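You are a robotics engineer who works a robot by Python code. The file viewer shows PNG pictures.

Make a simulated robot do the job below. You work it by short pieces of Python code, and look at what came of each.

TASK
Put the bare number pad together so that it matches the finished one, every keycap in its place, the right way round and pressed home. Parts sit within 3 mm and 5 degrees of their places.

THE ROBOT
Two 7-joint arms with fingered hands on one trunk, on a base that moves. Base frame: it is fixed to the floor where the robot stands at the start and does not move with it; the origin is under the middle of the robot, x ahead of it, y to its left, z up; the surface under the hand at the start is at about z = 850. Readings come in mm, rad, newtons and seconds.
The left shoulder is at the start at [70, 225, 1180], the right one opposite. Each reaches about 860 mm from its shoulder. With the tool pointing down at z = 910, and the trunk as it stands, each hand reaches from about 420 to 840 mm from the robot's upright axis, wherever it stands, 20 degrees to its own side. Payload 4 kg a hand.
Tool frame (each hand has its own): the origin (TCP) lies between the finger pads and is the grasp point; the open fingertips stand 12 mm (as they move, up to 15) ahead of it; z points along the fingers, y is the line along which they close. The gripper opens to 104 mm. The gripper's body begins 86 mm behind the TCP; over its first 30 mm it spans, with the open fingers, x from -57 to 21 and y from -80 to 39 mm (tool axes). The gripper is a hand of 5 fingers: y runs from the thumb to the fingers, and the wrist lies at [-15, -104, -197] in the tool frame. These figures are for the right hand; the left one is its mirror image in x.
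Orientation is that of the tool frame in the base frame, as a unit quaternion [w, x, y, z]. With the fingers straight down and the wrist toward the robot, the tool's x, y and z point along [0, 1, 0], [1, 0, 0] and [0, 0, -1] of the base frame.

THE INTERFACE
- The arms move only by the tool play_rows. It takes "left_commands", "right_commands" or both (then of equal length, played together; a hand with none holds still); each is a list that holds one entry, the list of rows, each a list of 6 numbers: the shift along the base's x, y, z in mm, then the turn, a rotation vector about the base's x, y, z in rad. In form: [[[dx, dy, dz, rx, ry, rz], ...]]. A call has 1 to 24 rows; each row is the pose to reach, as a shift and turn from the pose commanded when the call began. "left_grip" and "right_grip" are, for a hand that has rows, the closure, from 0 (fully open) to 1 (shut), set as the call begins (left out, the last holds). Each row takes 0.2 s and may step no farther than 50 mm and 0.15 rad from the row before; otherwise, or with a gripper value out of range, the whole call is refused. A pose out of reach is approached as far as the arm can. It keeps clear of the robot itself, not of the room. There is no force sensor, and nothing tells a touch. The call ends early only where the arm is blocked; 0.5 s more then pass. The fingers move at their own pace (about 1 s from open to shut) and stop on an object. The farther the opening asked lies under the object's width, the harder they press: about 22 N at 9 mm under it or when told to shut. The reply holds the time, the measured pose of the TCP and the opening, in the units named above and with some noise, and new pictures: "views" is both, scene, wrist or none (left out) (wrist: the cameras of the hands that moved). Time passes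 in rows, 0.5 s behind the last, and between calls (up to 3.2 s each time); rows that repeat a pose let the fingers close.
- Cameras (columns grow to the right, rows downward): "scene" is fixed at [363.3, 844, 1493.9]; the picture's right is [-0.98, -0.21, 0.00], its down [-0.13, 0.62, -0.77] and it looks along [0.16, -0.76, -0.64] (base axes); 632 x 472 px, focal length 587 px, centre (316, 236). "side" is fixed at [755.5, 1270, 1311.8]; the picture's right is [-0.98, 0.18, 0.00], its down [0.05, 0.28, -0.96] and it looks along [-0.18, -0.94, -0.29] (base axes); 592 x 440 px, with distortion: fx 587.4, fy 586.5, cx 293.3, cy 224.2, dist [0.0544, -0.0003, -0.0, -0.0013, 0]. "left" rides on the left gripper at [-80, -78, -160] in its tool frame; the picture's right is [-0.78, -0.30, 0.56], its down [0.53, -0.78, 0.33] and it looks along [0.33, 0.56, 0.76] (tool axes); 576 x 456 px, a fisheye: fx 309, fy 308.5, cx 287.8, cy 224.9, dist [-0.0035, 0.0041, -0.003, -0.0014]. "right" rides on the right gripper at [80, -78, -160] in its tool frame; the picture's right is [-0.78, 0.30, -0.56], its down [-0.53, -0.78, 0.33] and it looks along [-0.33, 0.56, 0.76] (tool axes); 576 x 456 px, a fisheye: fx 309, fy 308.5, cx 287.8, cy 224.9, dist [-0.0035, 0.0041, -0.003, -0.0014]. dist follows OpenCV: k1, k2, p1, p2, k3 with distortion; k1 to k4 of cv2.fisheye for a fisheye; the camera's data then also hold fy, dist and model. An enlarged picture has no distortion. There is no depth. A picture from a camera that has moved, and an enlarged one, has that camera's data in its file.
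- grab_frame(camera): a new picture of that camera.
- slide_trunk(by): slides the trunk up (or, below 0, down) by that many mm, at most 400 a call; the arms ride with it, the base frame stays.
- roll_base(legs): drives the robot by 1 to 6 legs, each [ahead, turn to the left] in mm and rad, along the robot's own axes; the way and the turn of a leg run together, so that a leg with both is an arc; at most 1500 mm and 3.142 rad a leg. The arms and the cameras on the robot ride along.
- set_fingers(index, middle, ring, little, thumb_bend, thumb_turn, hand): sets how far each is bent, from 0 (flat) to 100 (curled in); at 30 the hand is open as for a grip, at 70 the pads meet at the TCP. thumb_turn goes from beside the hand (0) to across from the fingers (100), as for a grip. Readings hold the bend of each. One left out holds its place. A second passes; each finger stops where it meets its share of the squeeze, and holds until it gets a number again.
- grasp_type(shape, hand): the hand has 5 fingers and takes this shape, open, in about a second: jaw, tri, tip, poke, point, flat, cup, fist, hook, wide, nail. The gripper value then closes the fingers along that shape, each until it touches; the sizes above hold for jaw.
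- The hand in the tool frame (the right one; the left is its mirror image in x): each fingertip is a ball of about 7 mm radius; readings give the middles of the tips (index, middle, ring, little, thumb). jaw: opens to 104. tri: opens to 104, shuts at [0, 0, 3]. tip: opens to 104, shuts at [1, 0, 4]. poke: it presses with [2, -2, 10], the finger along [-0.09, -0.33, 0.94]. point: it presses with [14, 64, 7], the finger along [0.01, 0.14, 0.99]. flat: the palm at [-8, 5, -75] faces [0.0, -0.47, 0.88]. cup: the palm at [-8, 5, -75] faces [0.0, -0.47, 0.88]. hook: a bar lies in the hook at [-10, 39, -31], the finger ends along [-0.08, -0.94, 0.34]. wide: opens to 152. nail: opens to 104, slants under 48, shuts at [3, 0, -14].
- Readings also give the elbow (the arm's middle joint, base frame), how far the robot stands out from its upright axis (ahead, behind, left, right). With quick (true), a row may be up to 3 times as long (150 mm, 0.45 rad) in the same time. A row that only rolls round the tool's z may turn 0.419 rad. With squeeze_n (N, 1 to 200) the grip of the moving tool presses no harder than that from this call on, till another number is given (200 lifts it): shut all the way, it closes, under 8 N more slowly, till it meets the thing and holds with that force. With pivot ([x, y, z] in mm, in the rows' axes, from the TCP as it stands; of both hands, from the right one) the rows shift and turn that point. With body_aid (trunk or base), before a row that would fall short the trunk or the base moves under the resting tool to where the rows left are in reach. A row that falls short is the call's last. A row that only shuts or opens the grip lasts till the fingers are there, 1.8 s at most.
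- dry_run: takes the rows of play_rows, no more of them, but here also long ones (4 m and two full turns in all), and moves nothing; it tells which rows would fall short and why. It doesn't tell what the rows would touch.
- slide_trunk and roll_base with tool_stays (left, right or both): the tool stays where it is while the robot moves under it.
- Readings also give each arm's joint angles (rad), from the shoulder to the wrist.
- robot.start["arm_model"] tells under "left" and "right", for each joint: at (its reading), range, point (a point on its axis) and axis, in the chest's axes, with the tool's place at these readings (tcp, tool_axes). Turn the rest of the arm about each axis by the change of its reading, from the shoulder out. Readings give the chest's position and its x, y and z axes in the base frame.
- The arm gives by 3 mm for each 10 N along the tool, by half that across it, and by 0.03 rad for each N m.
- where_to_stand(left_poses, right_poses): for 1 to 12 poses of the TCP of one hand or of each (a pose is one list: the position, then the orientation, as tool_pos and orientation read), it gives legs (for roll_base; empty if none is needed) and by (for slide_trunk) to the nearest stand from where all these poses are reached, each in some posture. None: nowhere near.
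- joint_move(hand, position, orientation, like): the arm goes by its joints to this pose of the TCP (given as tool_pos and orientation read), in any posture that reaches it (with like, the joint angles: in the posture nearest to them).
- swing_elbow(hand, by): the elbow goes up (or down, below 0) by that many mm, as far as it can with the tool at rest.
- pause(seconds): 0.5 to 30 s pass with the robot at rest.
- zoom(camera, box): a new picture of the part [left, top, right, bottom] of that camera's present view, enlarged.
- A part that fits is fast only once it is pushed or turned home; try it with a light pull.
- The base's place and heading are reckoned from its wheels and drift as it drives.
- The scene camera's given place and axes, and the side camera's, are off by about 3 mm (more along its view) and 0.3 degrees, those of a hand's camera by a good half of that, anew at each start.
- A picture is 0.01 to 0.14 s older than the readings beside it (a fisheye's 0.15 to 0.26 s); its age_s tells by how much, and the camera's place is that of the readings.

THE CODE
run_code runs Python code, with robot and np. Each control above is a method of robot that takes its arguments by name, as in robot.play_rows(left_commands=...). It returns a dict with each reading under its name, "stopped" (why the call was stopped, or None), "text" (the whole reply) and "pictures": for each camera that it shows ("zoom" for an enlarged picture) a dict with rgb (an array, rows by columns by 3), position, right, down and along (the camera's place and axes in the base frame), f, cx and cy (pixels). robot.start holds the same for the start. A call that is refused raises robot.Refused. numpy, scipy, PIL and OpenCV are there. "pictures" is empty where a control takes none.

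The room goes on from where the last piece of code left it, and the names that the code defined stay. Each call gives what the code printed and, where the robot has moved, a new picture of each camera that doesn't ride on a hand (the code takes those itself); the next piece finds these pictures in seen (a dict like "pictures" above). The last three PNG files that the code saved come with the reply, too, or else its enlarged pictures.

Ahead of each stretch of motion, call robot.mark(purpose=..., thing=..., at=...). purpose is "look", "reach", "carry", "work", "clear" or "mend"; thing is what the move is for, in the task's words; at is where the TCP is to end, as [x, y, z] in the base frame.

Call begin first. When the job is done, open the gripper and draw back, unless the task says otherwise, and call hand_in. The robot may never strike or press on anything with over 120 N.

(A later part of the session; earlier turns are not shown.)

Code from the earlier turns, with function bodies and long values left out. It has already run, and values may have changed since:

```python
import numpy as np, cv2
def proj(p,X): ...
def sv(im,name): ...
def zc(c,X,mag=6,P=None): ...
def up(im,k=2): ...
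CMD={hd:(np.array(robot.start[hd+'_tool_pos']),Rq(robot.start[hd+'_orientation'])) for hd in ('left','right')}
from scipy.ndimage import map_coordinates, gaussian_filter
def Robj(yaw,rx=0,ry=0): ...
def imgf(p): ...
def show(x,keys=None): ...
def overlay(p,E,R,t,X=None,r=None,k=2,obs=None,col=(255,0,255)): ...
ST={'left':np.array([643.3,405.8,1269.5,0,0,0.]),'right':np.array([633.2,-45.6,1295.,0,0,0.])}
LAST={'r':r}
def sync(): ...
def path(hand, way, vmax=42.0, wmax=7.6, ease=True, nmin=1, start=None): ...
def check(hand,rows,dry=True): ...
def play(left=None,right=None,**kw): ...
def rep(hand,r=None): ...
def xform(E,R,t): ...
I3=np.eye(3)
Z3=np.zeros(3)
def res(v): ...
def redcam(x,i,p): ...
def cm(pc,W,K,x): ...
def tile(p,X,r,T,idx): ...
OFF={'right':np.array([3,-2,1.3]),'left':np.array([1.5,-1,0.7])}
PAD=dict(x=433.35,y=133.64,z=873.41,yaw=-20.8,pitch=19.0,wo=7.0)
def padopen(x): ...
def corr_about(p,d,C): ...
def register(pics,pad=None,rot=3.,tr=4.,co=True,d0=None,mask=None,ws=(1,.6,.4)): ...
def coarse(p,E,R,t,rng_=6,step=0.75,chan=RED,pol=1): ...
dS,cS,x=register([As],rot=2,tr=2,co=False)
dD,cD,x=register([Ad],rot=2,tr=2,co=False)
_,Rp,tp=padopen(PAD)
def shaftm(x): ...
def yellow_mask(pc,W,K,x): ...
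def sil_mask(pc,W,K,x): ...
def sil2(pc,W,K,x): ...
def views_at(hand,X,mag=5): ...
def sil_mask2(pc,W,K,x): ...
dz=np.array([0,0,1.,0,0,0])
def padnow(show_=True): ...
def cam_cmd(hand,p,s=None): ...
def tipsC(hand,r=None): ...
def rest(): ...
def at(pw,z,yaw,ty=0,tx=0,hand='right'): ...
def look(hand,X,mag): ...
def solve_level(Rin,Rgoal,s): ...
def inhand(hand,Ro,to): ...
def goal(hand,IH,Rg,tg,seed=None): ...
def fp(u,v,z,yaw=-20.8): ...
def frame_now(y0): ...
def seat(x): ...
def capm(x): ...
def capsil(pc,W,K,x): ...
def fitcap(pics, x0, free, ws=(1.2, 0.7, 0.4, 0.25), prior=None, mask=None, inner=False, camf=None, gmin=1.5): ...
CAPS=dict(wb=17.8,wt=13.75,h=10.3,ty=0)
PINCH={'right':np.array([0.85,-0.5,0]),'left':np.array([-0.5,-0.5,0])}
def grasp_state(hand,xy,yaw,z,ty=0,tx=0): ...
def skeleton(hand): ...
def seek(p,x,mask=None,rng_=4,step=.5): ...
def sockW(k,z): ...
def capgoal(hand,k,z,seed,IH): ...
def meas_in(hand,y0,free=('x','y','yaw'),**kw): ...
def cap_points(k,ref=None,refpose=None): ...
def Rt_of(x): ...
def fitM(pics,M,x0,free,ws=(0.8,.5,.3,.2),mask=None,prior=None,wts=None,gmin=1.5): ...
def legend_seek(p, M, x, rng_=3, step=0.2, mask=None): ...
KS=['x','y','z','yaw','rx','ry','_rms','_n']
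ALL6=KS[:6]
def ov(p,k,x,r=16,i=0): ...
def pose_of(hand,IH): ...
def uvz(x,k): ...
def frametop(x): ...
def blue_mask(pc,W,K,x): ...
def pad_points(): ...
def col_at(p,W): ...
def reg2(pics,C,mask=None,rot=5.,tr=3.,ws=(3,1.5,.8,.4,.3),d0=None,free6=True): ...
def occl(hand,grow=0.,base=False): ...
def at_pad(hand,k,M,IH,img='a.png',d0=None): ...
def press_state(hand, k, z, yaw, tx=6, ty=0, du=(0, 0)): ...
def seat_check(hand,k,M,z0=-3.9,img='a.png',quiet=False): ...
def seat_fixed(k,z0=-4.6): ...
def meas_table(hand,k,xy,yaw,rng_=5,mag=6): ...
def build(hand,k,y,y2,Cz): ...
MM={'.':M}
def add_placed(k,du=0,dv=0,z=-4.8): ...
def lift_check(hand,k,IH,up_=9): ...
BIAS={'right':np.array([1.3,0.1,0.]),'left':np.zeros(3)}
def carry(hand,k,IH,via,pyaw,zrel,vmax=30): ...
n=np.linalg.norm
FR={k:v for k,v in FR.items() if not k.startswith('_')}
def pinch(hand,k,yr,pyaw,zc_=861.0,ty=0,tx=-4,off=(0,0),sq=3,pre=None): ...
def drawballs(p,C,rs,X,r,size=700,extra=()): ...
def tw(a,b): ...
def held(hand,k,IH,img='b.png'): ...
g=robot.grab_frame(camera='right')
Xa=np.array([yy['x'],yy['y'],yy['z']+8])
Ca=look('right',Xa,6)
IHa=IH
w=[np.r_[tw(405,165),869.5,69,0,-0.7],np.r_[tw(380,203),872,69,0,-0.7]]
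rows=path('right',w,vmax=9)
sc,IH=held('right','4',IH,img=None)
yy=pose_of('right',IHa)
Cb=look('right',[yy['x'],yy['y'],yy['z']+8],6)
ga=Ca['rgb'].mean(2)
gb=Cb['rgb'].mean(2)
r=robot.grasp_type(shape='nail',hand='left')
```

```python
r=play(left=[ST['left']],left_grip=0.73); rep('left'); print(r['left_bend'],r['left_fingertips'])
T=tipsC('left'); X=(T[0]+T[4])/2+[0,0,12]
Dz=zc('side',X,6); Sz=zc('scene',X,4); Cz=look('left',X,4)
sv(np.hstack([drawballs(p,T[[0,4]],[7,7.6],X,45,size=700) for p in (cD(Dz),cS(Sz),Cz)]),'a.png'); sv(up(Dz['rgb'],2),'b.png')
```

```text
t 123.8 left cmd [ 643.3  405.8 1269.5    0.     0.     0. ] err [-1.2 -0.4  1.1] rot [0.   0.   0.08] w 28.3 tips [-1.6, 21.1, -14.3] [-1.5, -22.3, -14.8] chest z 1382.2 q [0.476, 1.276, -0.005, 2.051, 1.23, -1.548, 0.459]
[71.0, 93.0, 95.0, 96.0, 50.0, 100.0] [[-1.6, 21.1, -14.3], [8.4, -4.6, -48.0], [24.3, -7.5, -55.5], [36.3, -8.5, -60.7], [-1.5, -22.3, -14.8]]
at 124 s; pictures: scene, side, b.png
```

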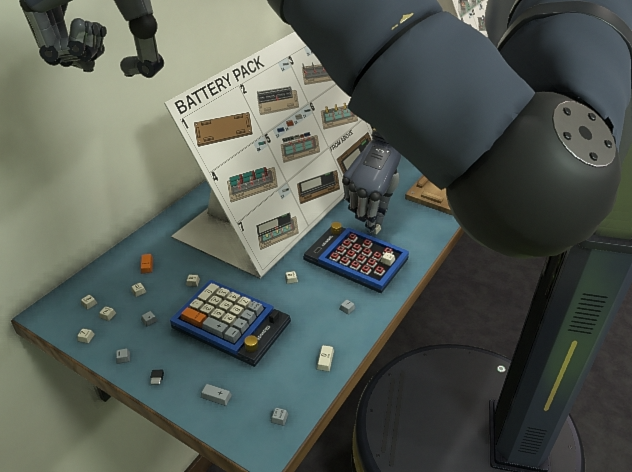

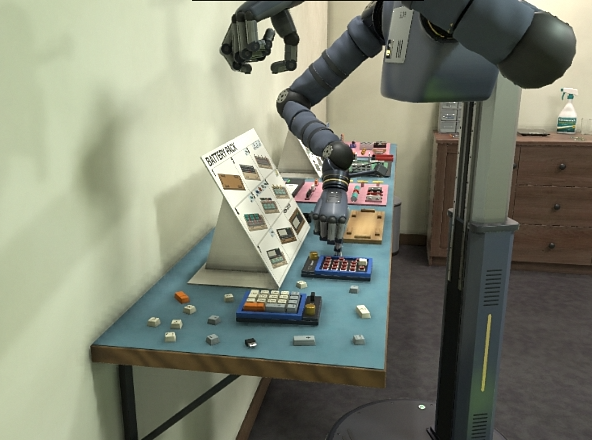

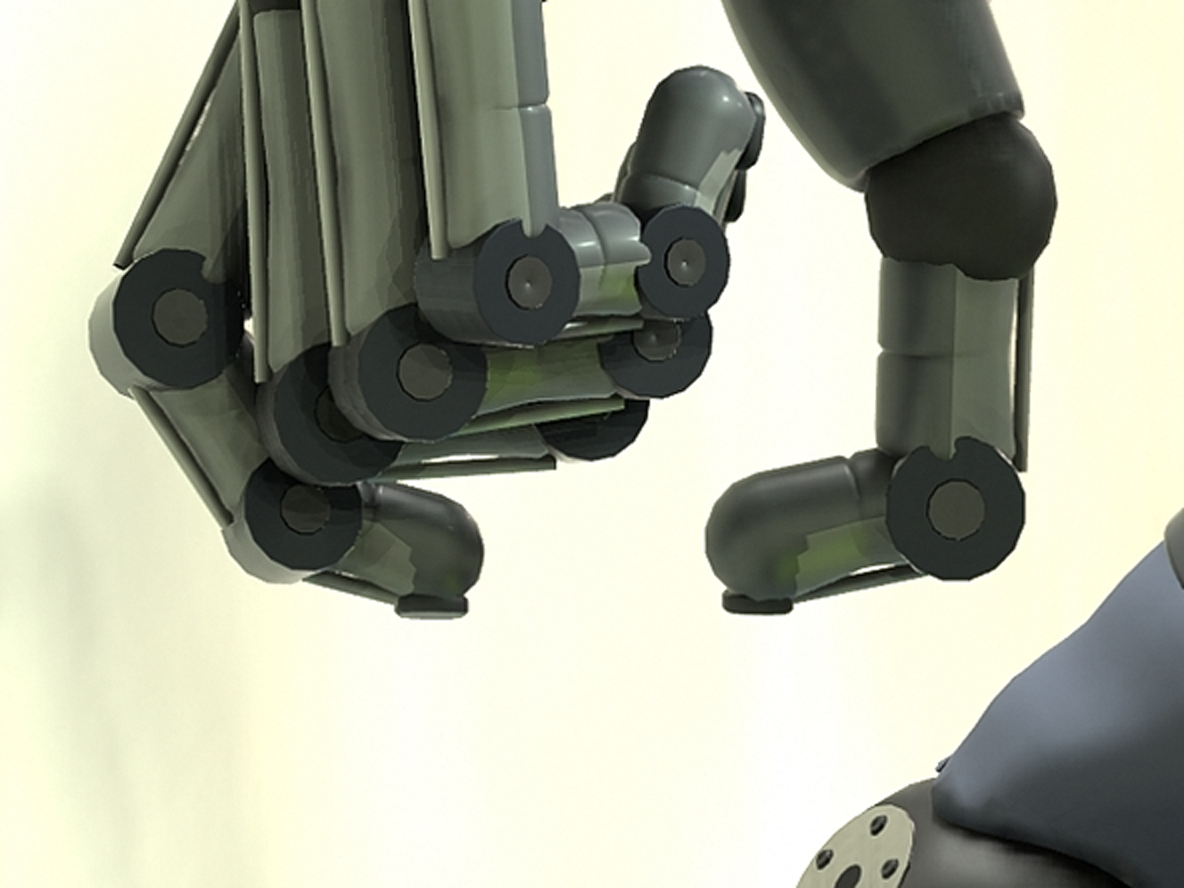

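```python
robot.mark(purpose='mend',thing='keycap 4',at=[float(v) for v in np.r_[tw(380,176),864]])
g=np.r_[tw(380,176),851.2+IH[1][2]-1.9+0.1,69,0,-0.7]
rows=path('right',[g+[0,0,3,0,0,0]+np.r_[tw(0,4),0,0,0,0],g],vmax=9); print(rows.round(1))
play(right=rows); sc,IH=held('right','4',IH,img='a.png'); y4=pose_of('right',IH)
play(right=[g],right_grip=0.76,squeeze_n=200)
play(right=[g+8*dz,g+19*dz,g+23*dz]); rest(); rep('right')
y,y2,Cz=meas_table('right','4',[y4['x'],y4['y']],y4['yaw'],rng_=3); sv(ov(Cz,'4',y,25),'b.png')
```

```text
[[426.3  47.4 871.7  69.    0.   -0.7]
 [423.7  40.7 870.7  69.    0.   -0.7]
 [421.2  34.1 868.9  69.    0.   -0.7]
 [418.8  28.  866.   69.    0.   -0.7]
 [418.   25.9 864.1  69.    0.   -0.7]]
held 38 {'x': 415.2, 'y': 27.74, 'z': 851.07, 'yaw': -20.12, 'rx': -0.1, 'ry': -3.2, '_rms': 0.02, '_n': [324]} [-0.01 -2.1  14.88] w 7.5
t 128.2 right cmd [418.   25.9 887.1  69.    0.   -0.7] err [-0.5 -0.5 -0.2] rot [ 0.09 -0.12  0.27] w 22.3 tips [-1.1, 20.2, 4.2] [0.9, -20.5, 3.0] chest z 1382.5 q [0.813, 0.515, -1.951, 2.049, 0.108, -0.819, 0.843]
4 {'x': 415.32, 'y': 27.98, 'yaw': -19.29, '_rms': 0.08, '_n': [79]} free z 850.57 0.064
at 128 s; pictures: scene, side, a.png, b.png
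```

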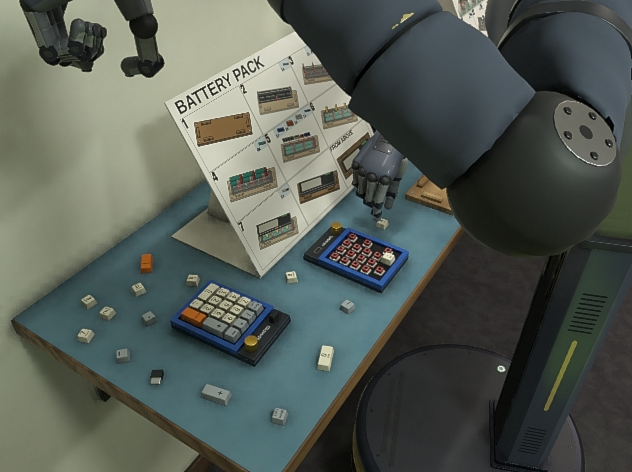

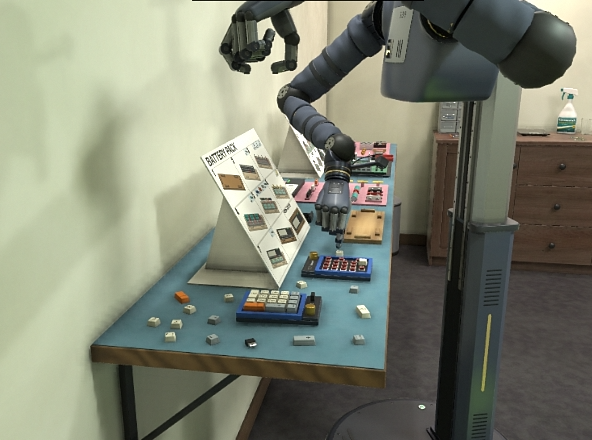

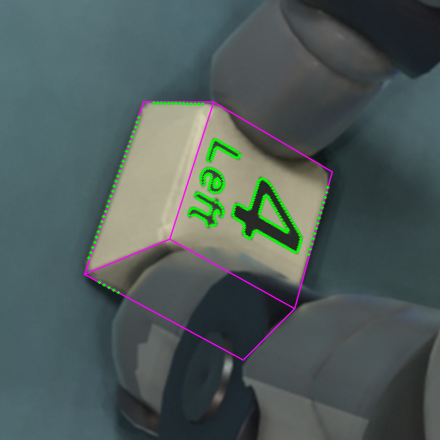

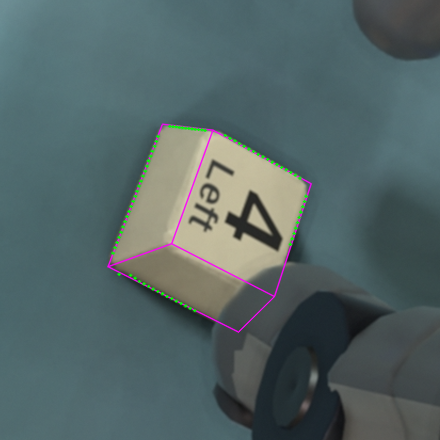

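```python
r=robot.grasp_type(shape='nail',hand='right'); LAST['r']=r
g=ST['right'].copy()
play(right=[g],right_grip=0.73); rep('right')
play(right=[g-8*dz,g-22*dz,g-29*dz]); rest(); rep('right')
T=tipsC('right'); print(T[[0,4]].round(1)); X=np.array([y['x'],y['y'],866])
Dz=zc('side',X,6); Sz=zc('scene',X,6); Cz=look('right',X,4); ex=[capm(y)]
sv(np.hstack([drawballs(p,T[[0,4]],[7,7.4],X,38,size=660,extra=ex) for p in (Cz,cD(Dz),cS(Sz))]),'a.png')
```

```text
t 131.3 right cmd [418.   25.9 887.1  69.    0.   -0.7] err [-0.6 -0.5 -0.3] rot [ 0.09 -0.12  0.27] w 28.0 tips [1.5, 20.7, -13.8] [1.6, -21.7, -14.9] chest z 1382.5 q [0.813, 0.515, -1.951, 2.049, 0.108, -0.819, 0.843]
t 132.8 right cmd [418.   25.9 858.1  69.    0.   -0.7] err [-0.6  0.2  0.1] rot [ 0.09 -0.12  0.27] w 28.2 tips [1.5, 20.7, -13.8] [1.6, -21.7, -14.9] chest z 1382.5 q [0.759, 0.499, -1.948, 1.955, 0.065, -0.756, 0.843]
[[421.8  49.2 874. ]
 [406.5   9.7 874.6]]
at 133 s; pictures: scene, side, a.png
```

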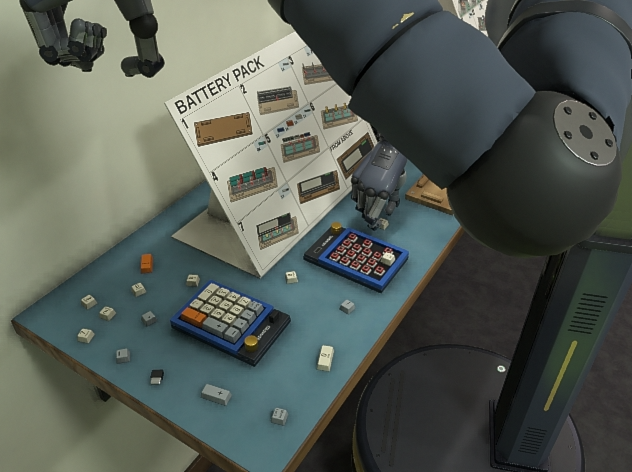

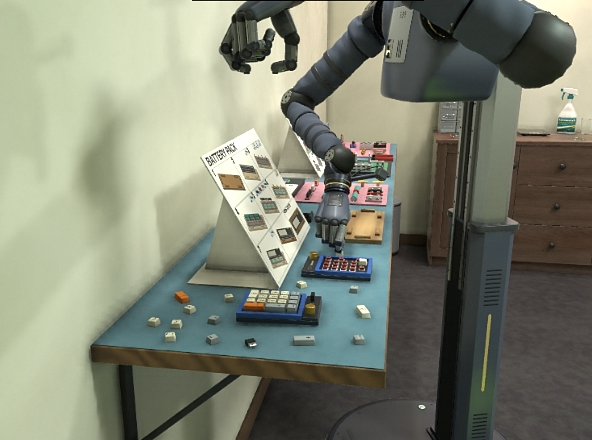

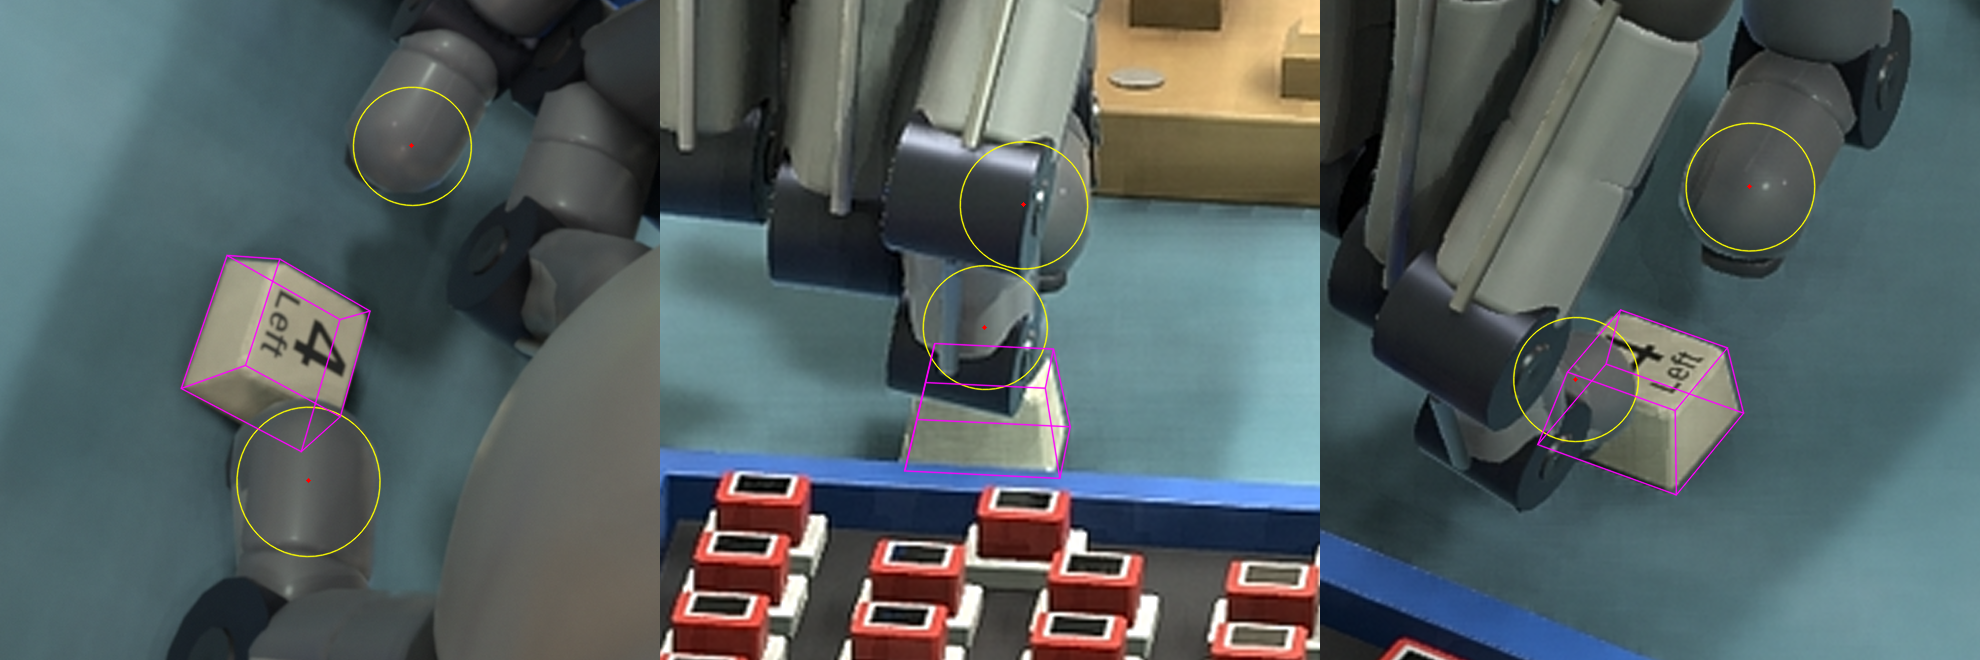

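```python
PINCH_TIP=dict(PINCH); PINCH['right']=np.array([2.4,-0.3,0.])
yr=dict(y,z=851.0)
robot.mark(purpose='mend',thing='keycap 4',at=[419,27,843.5])
y1,IH=pinch('right','4',yr,yr['yaw']+90,zc_=843.4,tx=0,sq=4)
T=tipsC('right'); print(T[[0,4]].round(1)); X=np.array([y1['x'],y1['y'],858])
Dz=zc('side',X,6); Sz=zc('scene',X,6); Cz=look('right',X,6); ex=[capm(dict(y1,**CAPS))]
sv(np.vstack([np.hstack([drawballs(p,T[[0,4]],[7,7.4],X,28,size=600,extra=ex) for p in (Cz,cD(Dz),cS(Sz))]),np.hstack([drawballs(p,[],[],X,28,size=600) for p in (Cz,cD(Dz),cS(Sz))])]),'a.png')
```

```text
t 134.9 right cmd [419.8  23.9 843.4  70.7   0.    0. ] err [ 0.4  0.5 -0.3] rot [ 0.11 -0.02  0.07] w 13.1 tips [3.4, 13.6, -14.2] [2.0, -16.3, -14.9] chest z 1382.6 q [0.775, 0.482, -1.976, 1.899, 0.082, -0.703, 0.833]
gripped 39 {'x': 414.51, 'y': 27.09, 'z': 851.0, 'yaw': -19.38, 'rx': 0.98, 'ry': -1.49, '_rms': 0.02, '_n': [335]} [ 2.87 -1.41 -5.7 ]
[[419.   41.4 859.5]
 [410.4  12.7 860.2]]
at 135 s; pictures: scene, side, a.png
```

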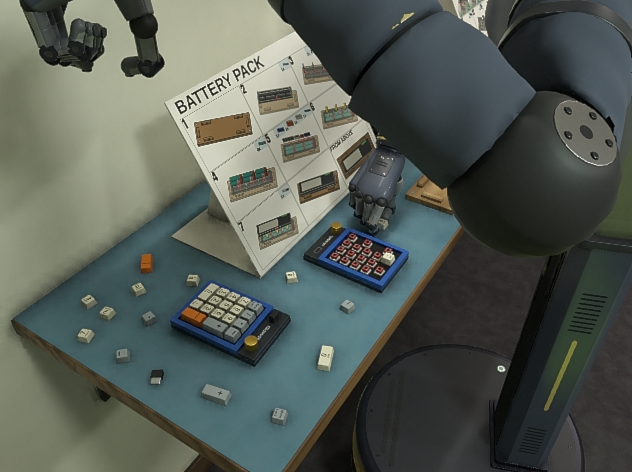

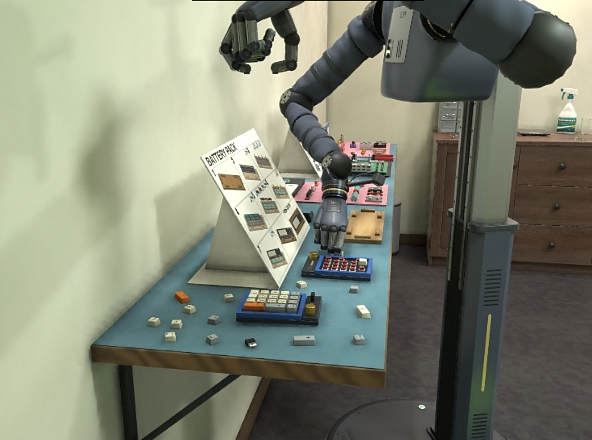

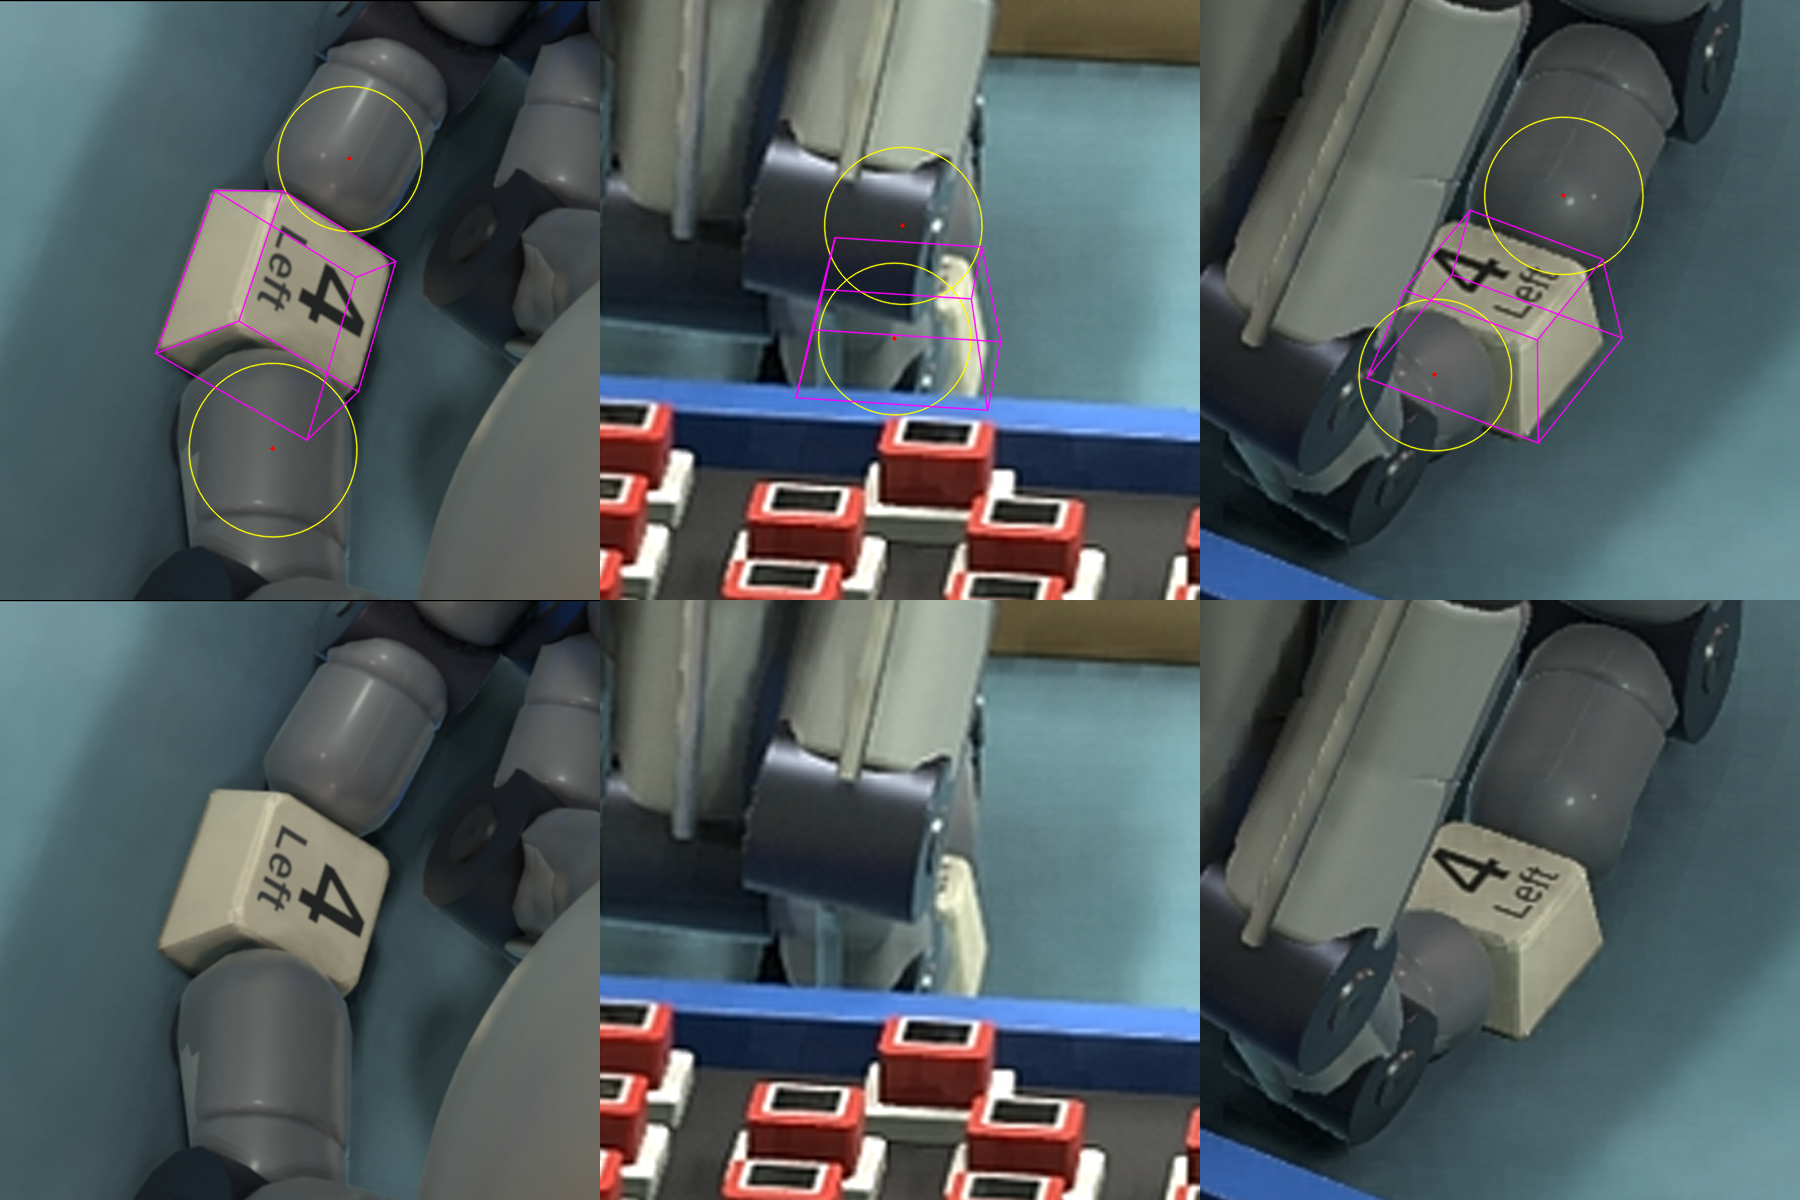

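```python
robot.mark(purpose='carry',thing='keycap 4',at=[420,24,856])
y2_,IH=lift_check('right','4',IH,up_=12)
```

```text
t 136.2 right cmd [419.8  23.9 855.4  70.7   0.    0. ] err [0.6 0.2 0.5] rot [ 0.11 -0.02  0.07] w 11.5 tips [3.4, 13.1, -13.2] [1.5, -15.2, -14.8] chest z 1382.6 q [0.792, 0.49, -1.972, 1.939, 0.101, -0.73, 0.826]
lifted 40 {'x': 414.57, 'y': 27.89, 'z': 862.63, 'yaw': -18.01, 'rx': -0.46, 'ry': -3.03, '_rms': 0.02, '_n': [339]} [ 3.08 -0.63 -5.33]
at 136 s; pictures: scene, side, b.png
```

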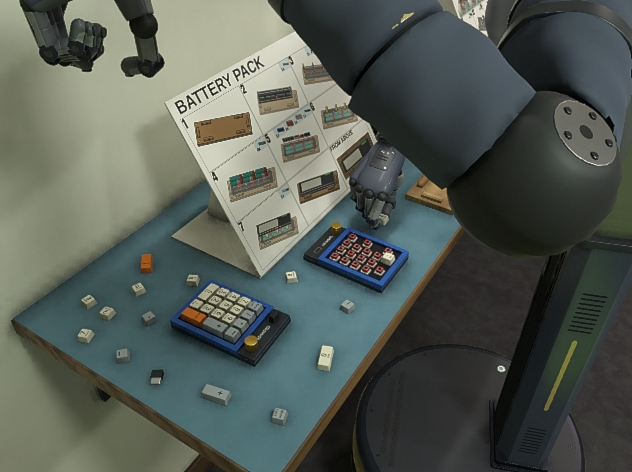

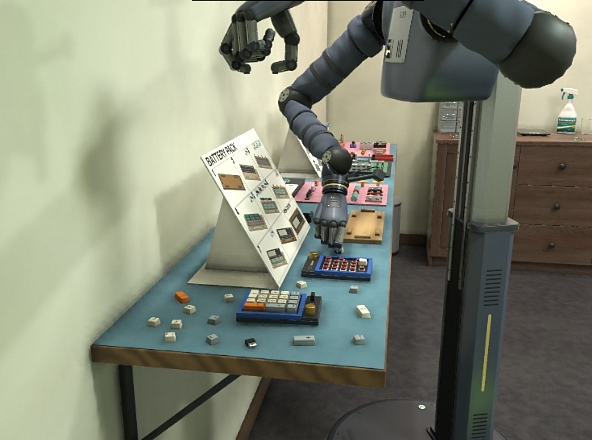

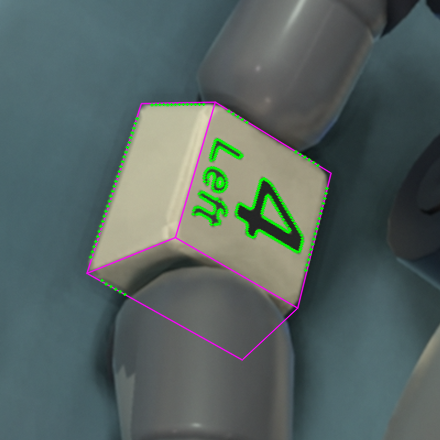

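```python
skeleton_tip=skeleton
def skeleton(hand):
    r=LAST['r']
    if r[hand+'_shape']!='nail': return skeleton_tip(hand)
    t=np.array(r[hand+'_fingertips']); sx=1 if hand=='right' else -1; p,R=CMD[hand]; f=lambda v:np.array(v,float)*[sx,1,1]
    i=t[0]+f([.4,.6,0]); th=t[4]+f([.6,.5,0])
    segs=[(i,i+f([-1,16,-5]),8.0),(i+f([-1,16,-5]),i+f([-2,33,-30]),10),(i+f([-2,33,-30]),f([10,15,-88]),11),(i+[0,0,5],i+[0,2,5],6),(th+[0,0,5.5],th+[0,-2,5.5],6),
          (th,th+f([-8,-24,-4]),8.6),(th+f([-8,-24,-4]),th+f([-8,-26,-44]),11.5),(th+f([-8,-26,-44]),f([0,-45,-95]),20),
          (f([-12,28,-36]),f([-48,28,-55]),12),(f([-10,-2,-32]),f([-12,28,-36]),10),(f([-10,-2,-32]),f([-36,-8,-50]),10)]
    return [(R@a+p-OFF[hand],R@b+p-OFF[hand],r_) for a,b,r_ in segs]
hv=capgoal('right','4',PAD['z']+3.0,[69,0,0],IH); hv[:3]-=BIAS['right']; print(hv.round(1))
s=ST['right']; robot.mark(purpose='carry',thing='keycap 4',at=[float(v) for v in hv[:3]])
w=[np.r_[s[:2]+0.06*(hv[:2]-s[:2]),hv[2]+1,s[3:]],np.r_[s[:2]+0.45*(hv[:2]-s[:2]),hv[2]+9,(s[3:]+hv[3:])/2],hv+7*dz]
rows=np.vstack([path('right',w,vmax=20),[hv+2.5*dz,hv]]); print(check('right',rows)); print(rows[:,:3].round(0).tolist())
play(right=rows); rest(); rep('right'); ya,yb,pics=at_pad('right','4',MM['4'],IH,d0=np.r_[BIAS['right'],0,0,0]); sc,J=held('right','4',IH,img=None)
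```

```text
[447.5 156.3 869.2  67.9  -0.4  -3. ]
rows 11 sign 62 wall 279 wrist 386..455 | every row is in reach
[[420.0, 27.0, 864.0], [423.0, 40.0, 873.0], [427.0, 59.0, 877.0], [431.0, 78.0, 878.0], [435.0, 98.0, 878.0], [439.0, 117.0, 878.0], [443.0, 137.0, 877.0], [446.0, 150.0, 877.0], [447.0, 156.0, 876.0], [447.0, 156.0, 872.0], [447.0, 156.0, 869.0]]
t 139.2 right cmd [447.5 156.3 869.2  67.9  -0.4  -3. ] err [-1.   0.6 -0.5] rot [-0.26  0.1   0.17] w 11.6 tips [3.4, 13.1, -13.2] [2.6, -16.3, -14.7] chest z 1382.4 q [0.778, 0.129, -1.878, 1.686, 0.197, -0.822, 0.85]
reg [ 0.5   0.01 -0.34  0.8  -6.77  0.45] {'s': 297, 'f': 424, 'l': 103} 0.083
hand  36 {'yaw': -23.0, 'rx': 1.97, 'ry': 3.7, '_rms': 0.02, '_n': [329]} [-0.18  0.4   1.35]
three {'_rms': 0.02, '_n': [338, 47, 0]} [-0.15  0.36  1.4 ]
held 35 {'x': 443.27, 'y': 160.27, 'z': 875.14, 'yaw': -22.92, 'rx': 1.53, 'ry': 3.32, '_rms': 0.02, '_n': [340]} [ 2.1  -0.21 -4.03] w 11.6
at 139 s; pictures: scene, side, a.png
```

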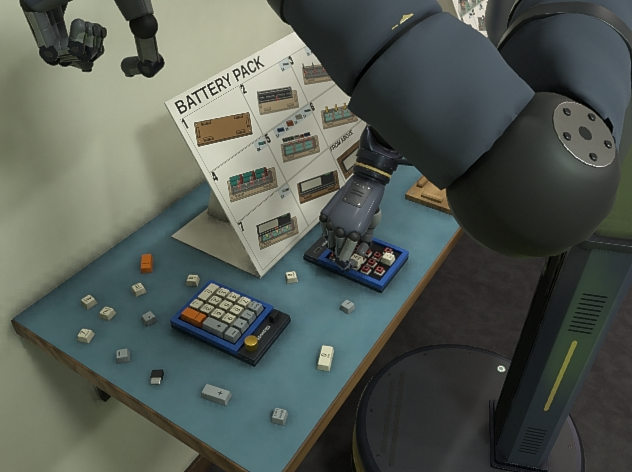

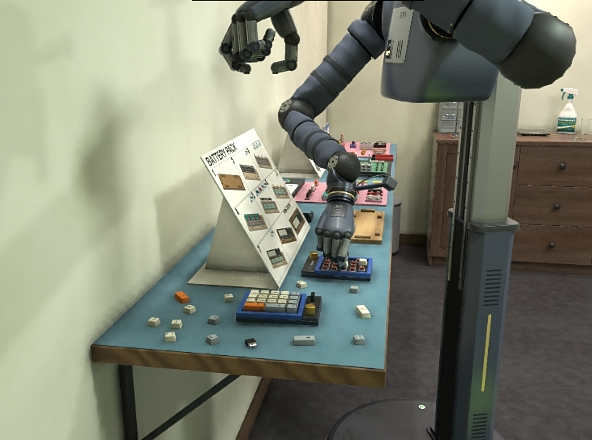

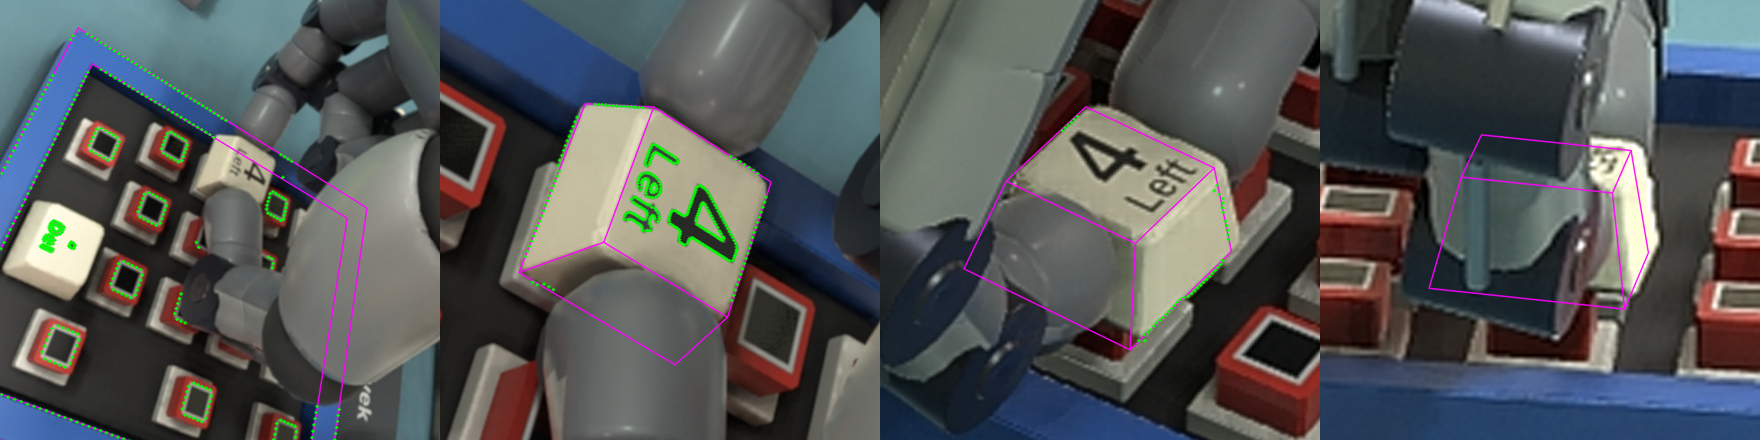

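```python
def legend_score(p,M,x,mask=None,d=0.2):
    R,t=Rt_of(x); leg=M['K']=='l'; W=M['P'][leg]@R.T+t; m=np.cross(M['T'][leg],[0,0,1.])@R.T*d
    ok=mask(p,W,M['K'][leg],x) if mask else np.ones(len(W),bool)
    if ok.sum()<25: return 0,int(ok.sum())
    g=imgf(p)[...,:2].mean(2); a=proj(p,(W+m)[ok]); b=proj(p,(W-m)[ok])
    return float(np.clip(map_coordinates(g,[a[:,1],a[:,0]],order=1,mode='nearest')-map_coordinates(g,[b[:,1],b[:,0]],order=1,mode='nearest'),-30,40).mean()),int(ok.sum())
def depth_seek(pc,p2,M,x,mask=None,rng_=3.5):
    t=np.array([x['x'],x['y'],x['z']+10]); v=t-pc['position']; v/=n(v); u=t-p2['position']; u/=n(u); l=np.cross(u,v); l/=n(l); best=None
    for s in np.arange(-rng_,rng_+.01,0.1):
        for a in np.arange(-0.8,0.81,0.1):
            e=s*v+a*l; sc,cnt=legend_score(p2,M,dict(x,x=x['x']+e[0],y=x['y']+e[1],z=x['z']+e[2]),mask if a==-0.8 and False else None)
            if best is None or sc>best[0]: best=(sc,s,a)
    sc,s,a=best; e=s*v+0.35*a*l
    return dict(x,x=x['x']+e[0],y=x['y']+e[1],z=x['z']+e[2]),sc,s,a
pc,Sz,Dz=pics
yc,sc,s_,a_=depth_seek(pc,Sz,MM['4'],ya); print(sc,s_,a_,uvz(yc,'4'))
yd=fitM([pc],MM['4'],yc,['yaw','rx','ry'],mask=occl('right'),ws=(.3,.2)); print(show(yd,KS))
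def ovl(p,k,x,r=16,size=560):
    M=MM[k]; R,t=Rt_of(x); X=t+[0,0,5]; u,v=proj(p,X)[0]; ppm=p['f']/((X-p['position'])@np.array(p['along'])); kk=size/(2*r*ppm)
    A=np.array([[kk,0,size/2-u*kk],[0,kk,size/2-v*kk]]); o=cv2.warpAffine(p['rgb'],A,(size,size),flags=cv2.INTER_CUBIC)
    W=M['P']@R.T+t; vv=p['position']-W; vis=((vv*(M['N1']@R.T)).sum(1)>0)|((vv*(M['N2']@R.T)).sum(1)>0)
    for q,K in zip(proj(p,W[vis])@A[:,:2].T+A[:,2],M['K'][vis]): cv2.circle(o,(int(q[0]*16),int(q[1]*16)),14,(0,255,0) if K=='l' else (255,0,255),-1,cv2.LINE_AA,4)
    return o
sv(np.hstack([ovl(p,'4',yc) for p in pics]),'a.png')
```

```text
36.68446731567383 -1.199999999999998 -2.220446049250313e-16 [ 0.36 -0.15  2.27]
{'x': 443.2, 'y': 160.0, 'z': 875.68, 'yaw': -22.88, 'rx': 1.87, 'ry': 3.66, '_rms': 0.02, '_n': [342]}
at 139 s; pictures: a.png
```

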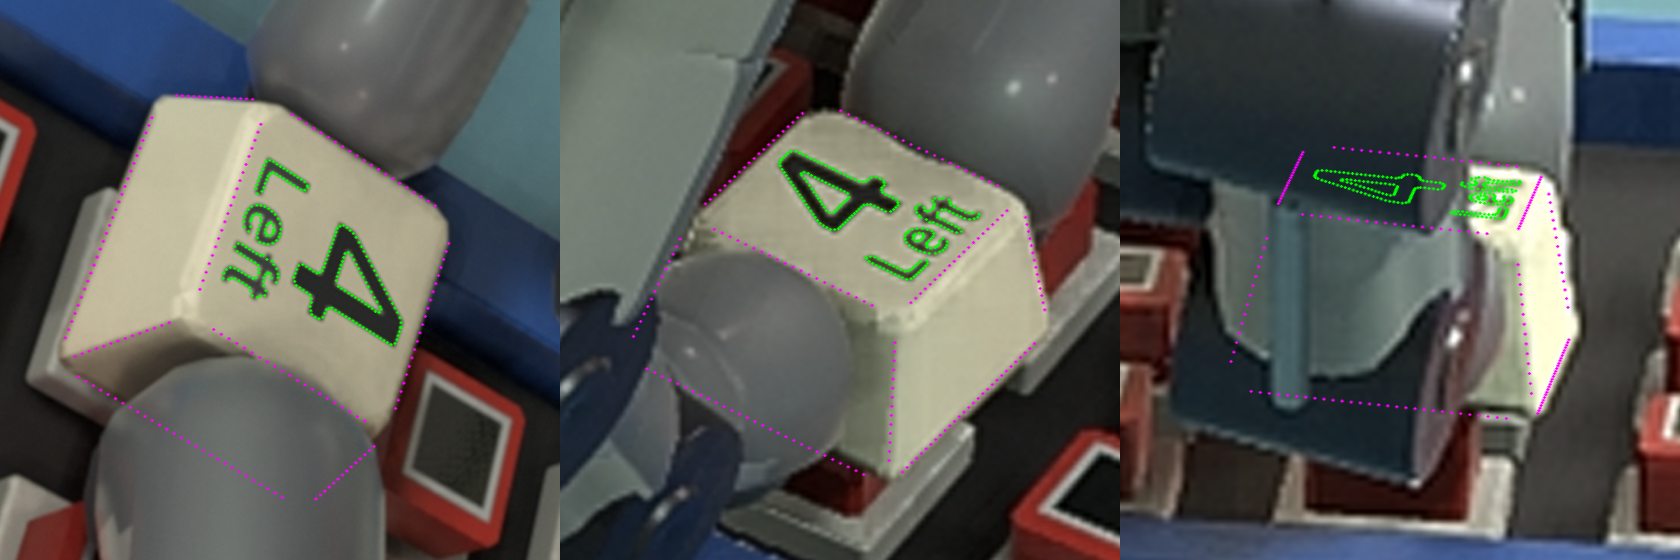

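```python
DISH=0.4
def at_pad(hand,k,IH,img='a.png',d0=None,y0=None):
    M=MM[k]; y0=y0 or pose_of(hand,IH); X=np.array([y0['x'],y0['y'],y0['z']+5]); mk=occl(hand)
    Ch=look(hand,X,6); Ph=look(hand,(X+tp)/2-[0,0,4],2.2); Pm=look(hand,X-[0,0,6],3.6)
    d,cR,cnt,rms,obs=reg2([Ph,Pm],X,mask=mk,d0=d0); print('reg',d.round(2),cnt,round(rms,3)); LAST['d']=d
    pc=cR(Ch); y1,sc=legend_seek(pc,M,y0,rng_=4); ya=fitM([pc],M,y1,ALL6,mask=mk); print('hand  ',round(float(sc)),show(ya,KS[3:]),uvz(ya,k))
    Sz=cS(zc('scene',X,6)); Dz=cD(zc('side',X,6))
    yb,sc,s_,a_=depth_seek(pc,Sz,M,ya); t=np.array([yb['x'],yb['y'],yb['z']+10]); v=t-pc['position']; e=-v/abs(v[2])*M.get('dish',DISH)
    yc=dict(yb,x=yb['x']+e[0],y=yb['y']+e[1],z=yb['z']+e[2]); print('stereo',round(sc),round(s_,1),round(a_,1),uvz(yc,k))
    a=overlay(cR(Ph),xform(*frametop(FR)),I3,Z3,X=(X+tp)/2,r=60,obs=obs[0])
    sv(np.hstack([a]+[ovl(p,k,yc,18,440) for p in (pc,Sz,Dz)]),img)
    return ya,yc,(pc,Sz,Dz)
def aim(hand,k,y,z,du=(0,0),gain=1.0):
    J=inhand(hand,*Rt_of(dict(y,rx=y['rx']*gain,ry=y['ry']*gain))); return goal(hand,J,Robj(PAD['yaw']),sockW(k,PAD['z']+z)+Rp@[du[0],du[1],0]),J
v=np.array([yc['x'],yc['y'],yc['z']+10])-pc['position']; e=-v/abs(v[2])*DISH; ye=dict(yd,x=yd['x']+e[0],y=yd['y']+e[1],z=yd['z']+e[2]); print(uvz(ye,'4'))
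g,J=aim('right','4',ye,0.3,gain=0.8); print(g.round(2),(g-ST['right']).round(2))
play(right=[g+1.8*dz,g]); rest(); rep('right'); ya,yb,pics=at_pad('right','4',J,d0=np.r_[.5,0,-.3,0,-5,0])
```

```text
[ 0.59 -0.39  2.67]
[447.86 156.57 866.77  69.92   1.14  -0.14] [ 0.36  0.31 -2.47  2.03  1.53  2.91]
t 140.7 right cmd [447.9 156.6 866.8  69.9   1.1  -0.1] err [ 0.2  0.6 -0.4] rot [ 0.13  0.02 -0.09] w 11.6 tips [3.4, 13.1, -13.2] [2.6, -16.3, -14.7] chest z 1382.4 q [0.822, 0.105, -1.894, 1.651, 0.321, -0.798, 0.799]
reg [ 1.48  0.05 -1.09  5.26 -3.66 -6.2 ] {'s': 298, 'f': 392, 'l': 83} 0.064
hand   40 {'yaw': -21.38, 'rx': 0.08, 'ry': 1.42, '_rms': 0.02, '_n': [323]} [-1.62  1.96 -2.6 ]
stereo 36 -2.1 -0.1 [-0.52  0.83 -0.53]
at 141 s; pictures: scene, side, a.png
```

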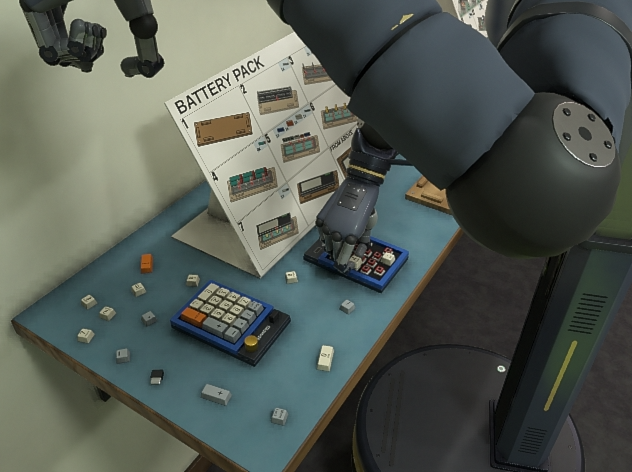

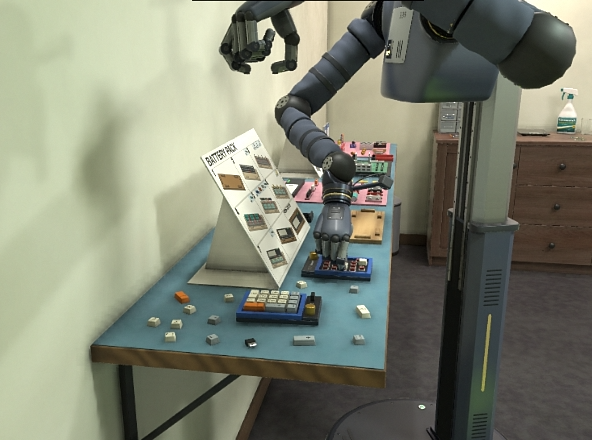

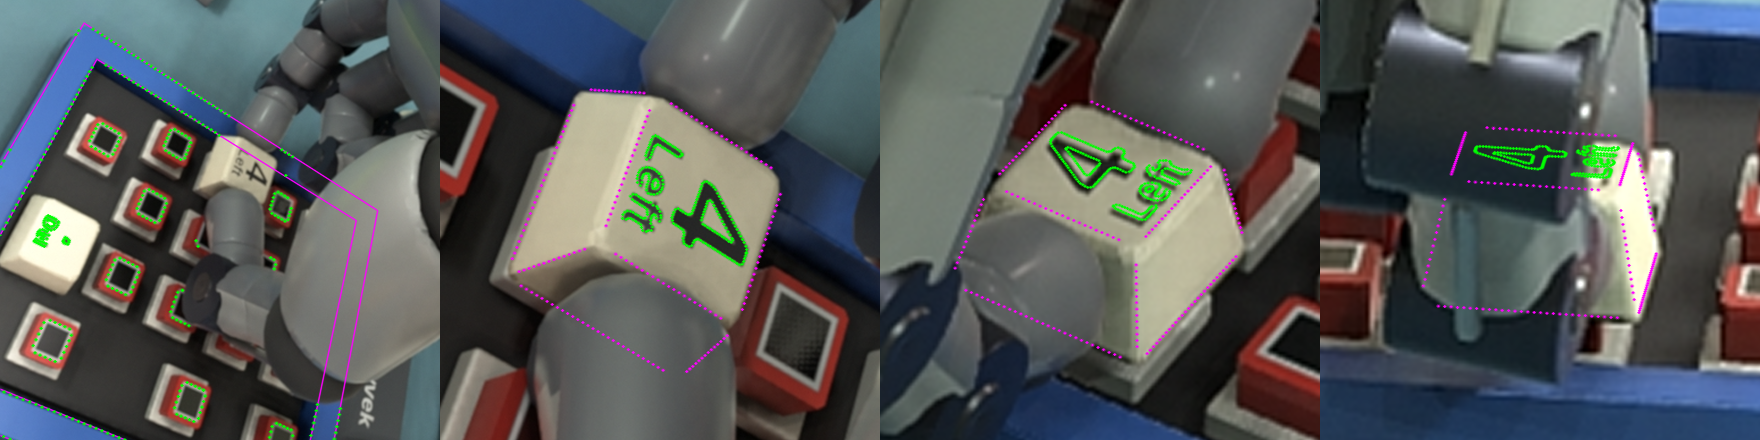

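```python
DISH=0.2
def nudge(hand,du,dv,dz_=0):
    return ST[hand]+np.r_[Rp@[du,dv,0],0,0,0]+dz_*dz
g=nudge('right',0.6,-0.95,0.1); J=inhand('right',*Rt_of(yb))
play(right=[g]); rest(); rep('right'); ya,yb,pics=at_pad('right','4',J,d0=LAST['d'])
```

```text
t 141.6 right cmd [446.8 156.3 866.9  69.9   1.1  -0.1] err [ 0.4  1.7 -0.8] rot [ 0.04  0.16 -0.31] w 11.6 tips [3.4, 13.1, -13.2] [2.6, -16.3, -14.7] chest z 1382.4 q [0.82, 0.105, -1.894, 1.653, 0.318, -0.799, 0.801]
reg [ 1.27  0.16 -1.12  5.88 -3.65 -5.81] {'s': 291, 'f': 395, 'l': 89} 0.068
hand   40 {'yaw': -20.93, 'rx': -1.28, 'ry': 0.47, '_rms': 0.02, '_n': [339]} [ 0.3  -0.64 -0.32]
stereo 37 1.1 -0.1 [-0.06 -0.31 -1.02]
at 142 s; pictures: scene, side, a.png
```

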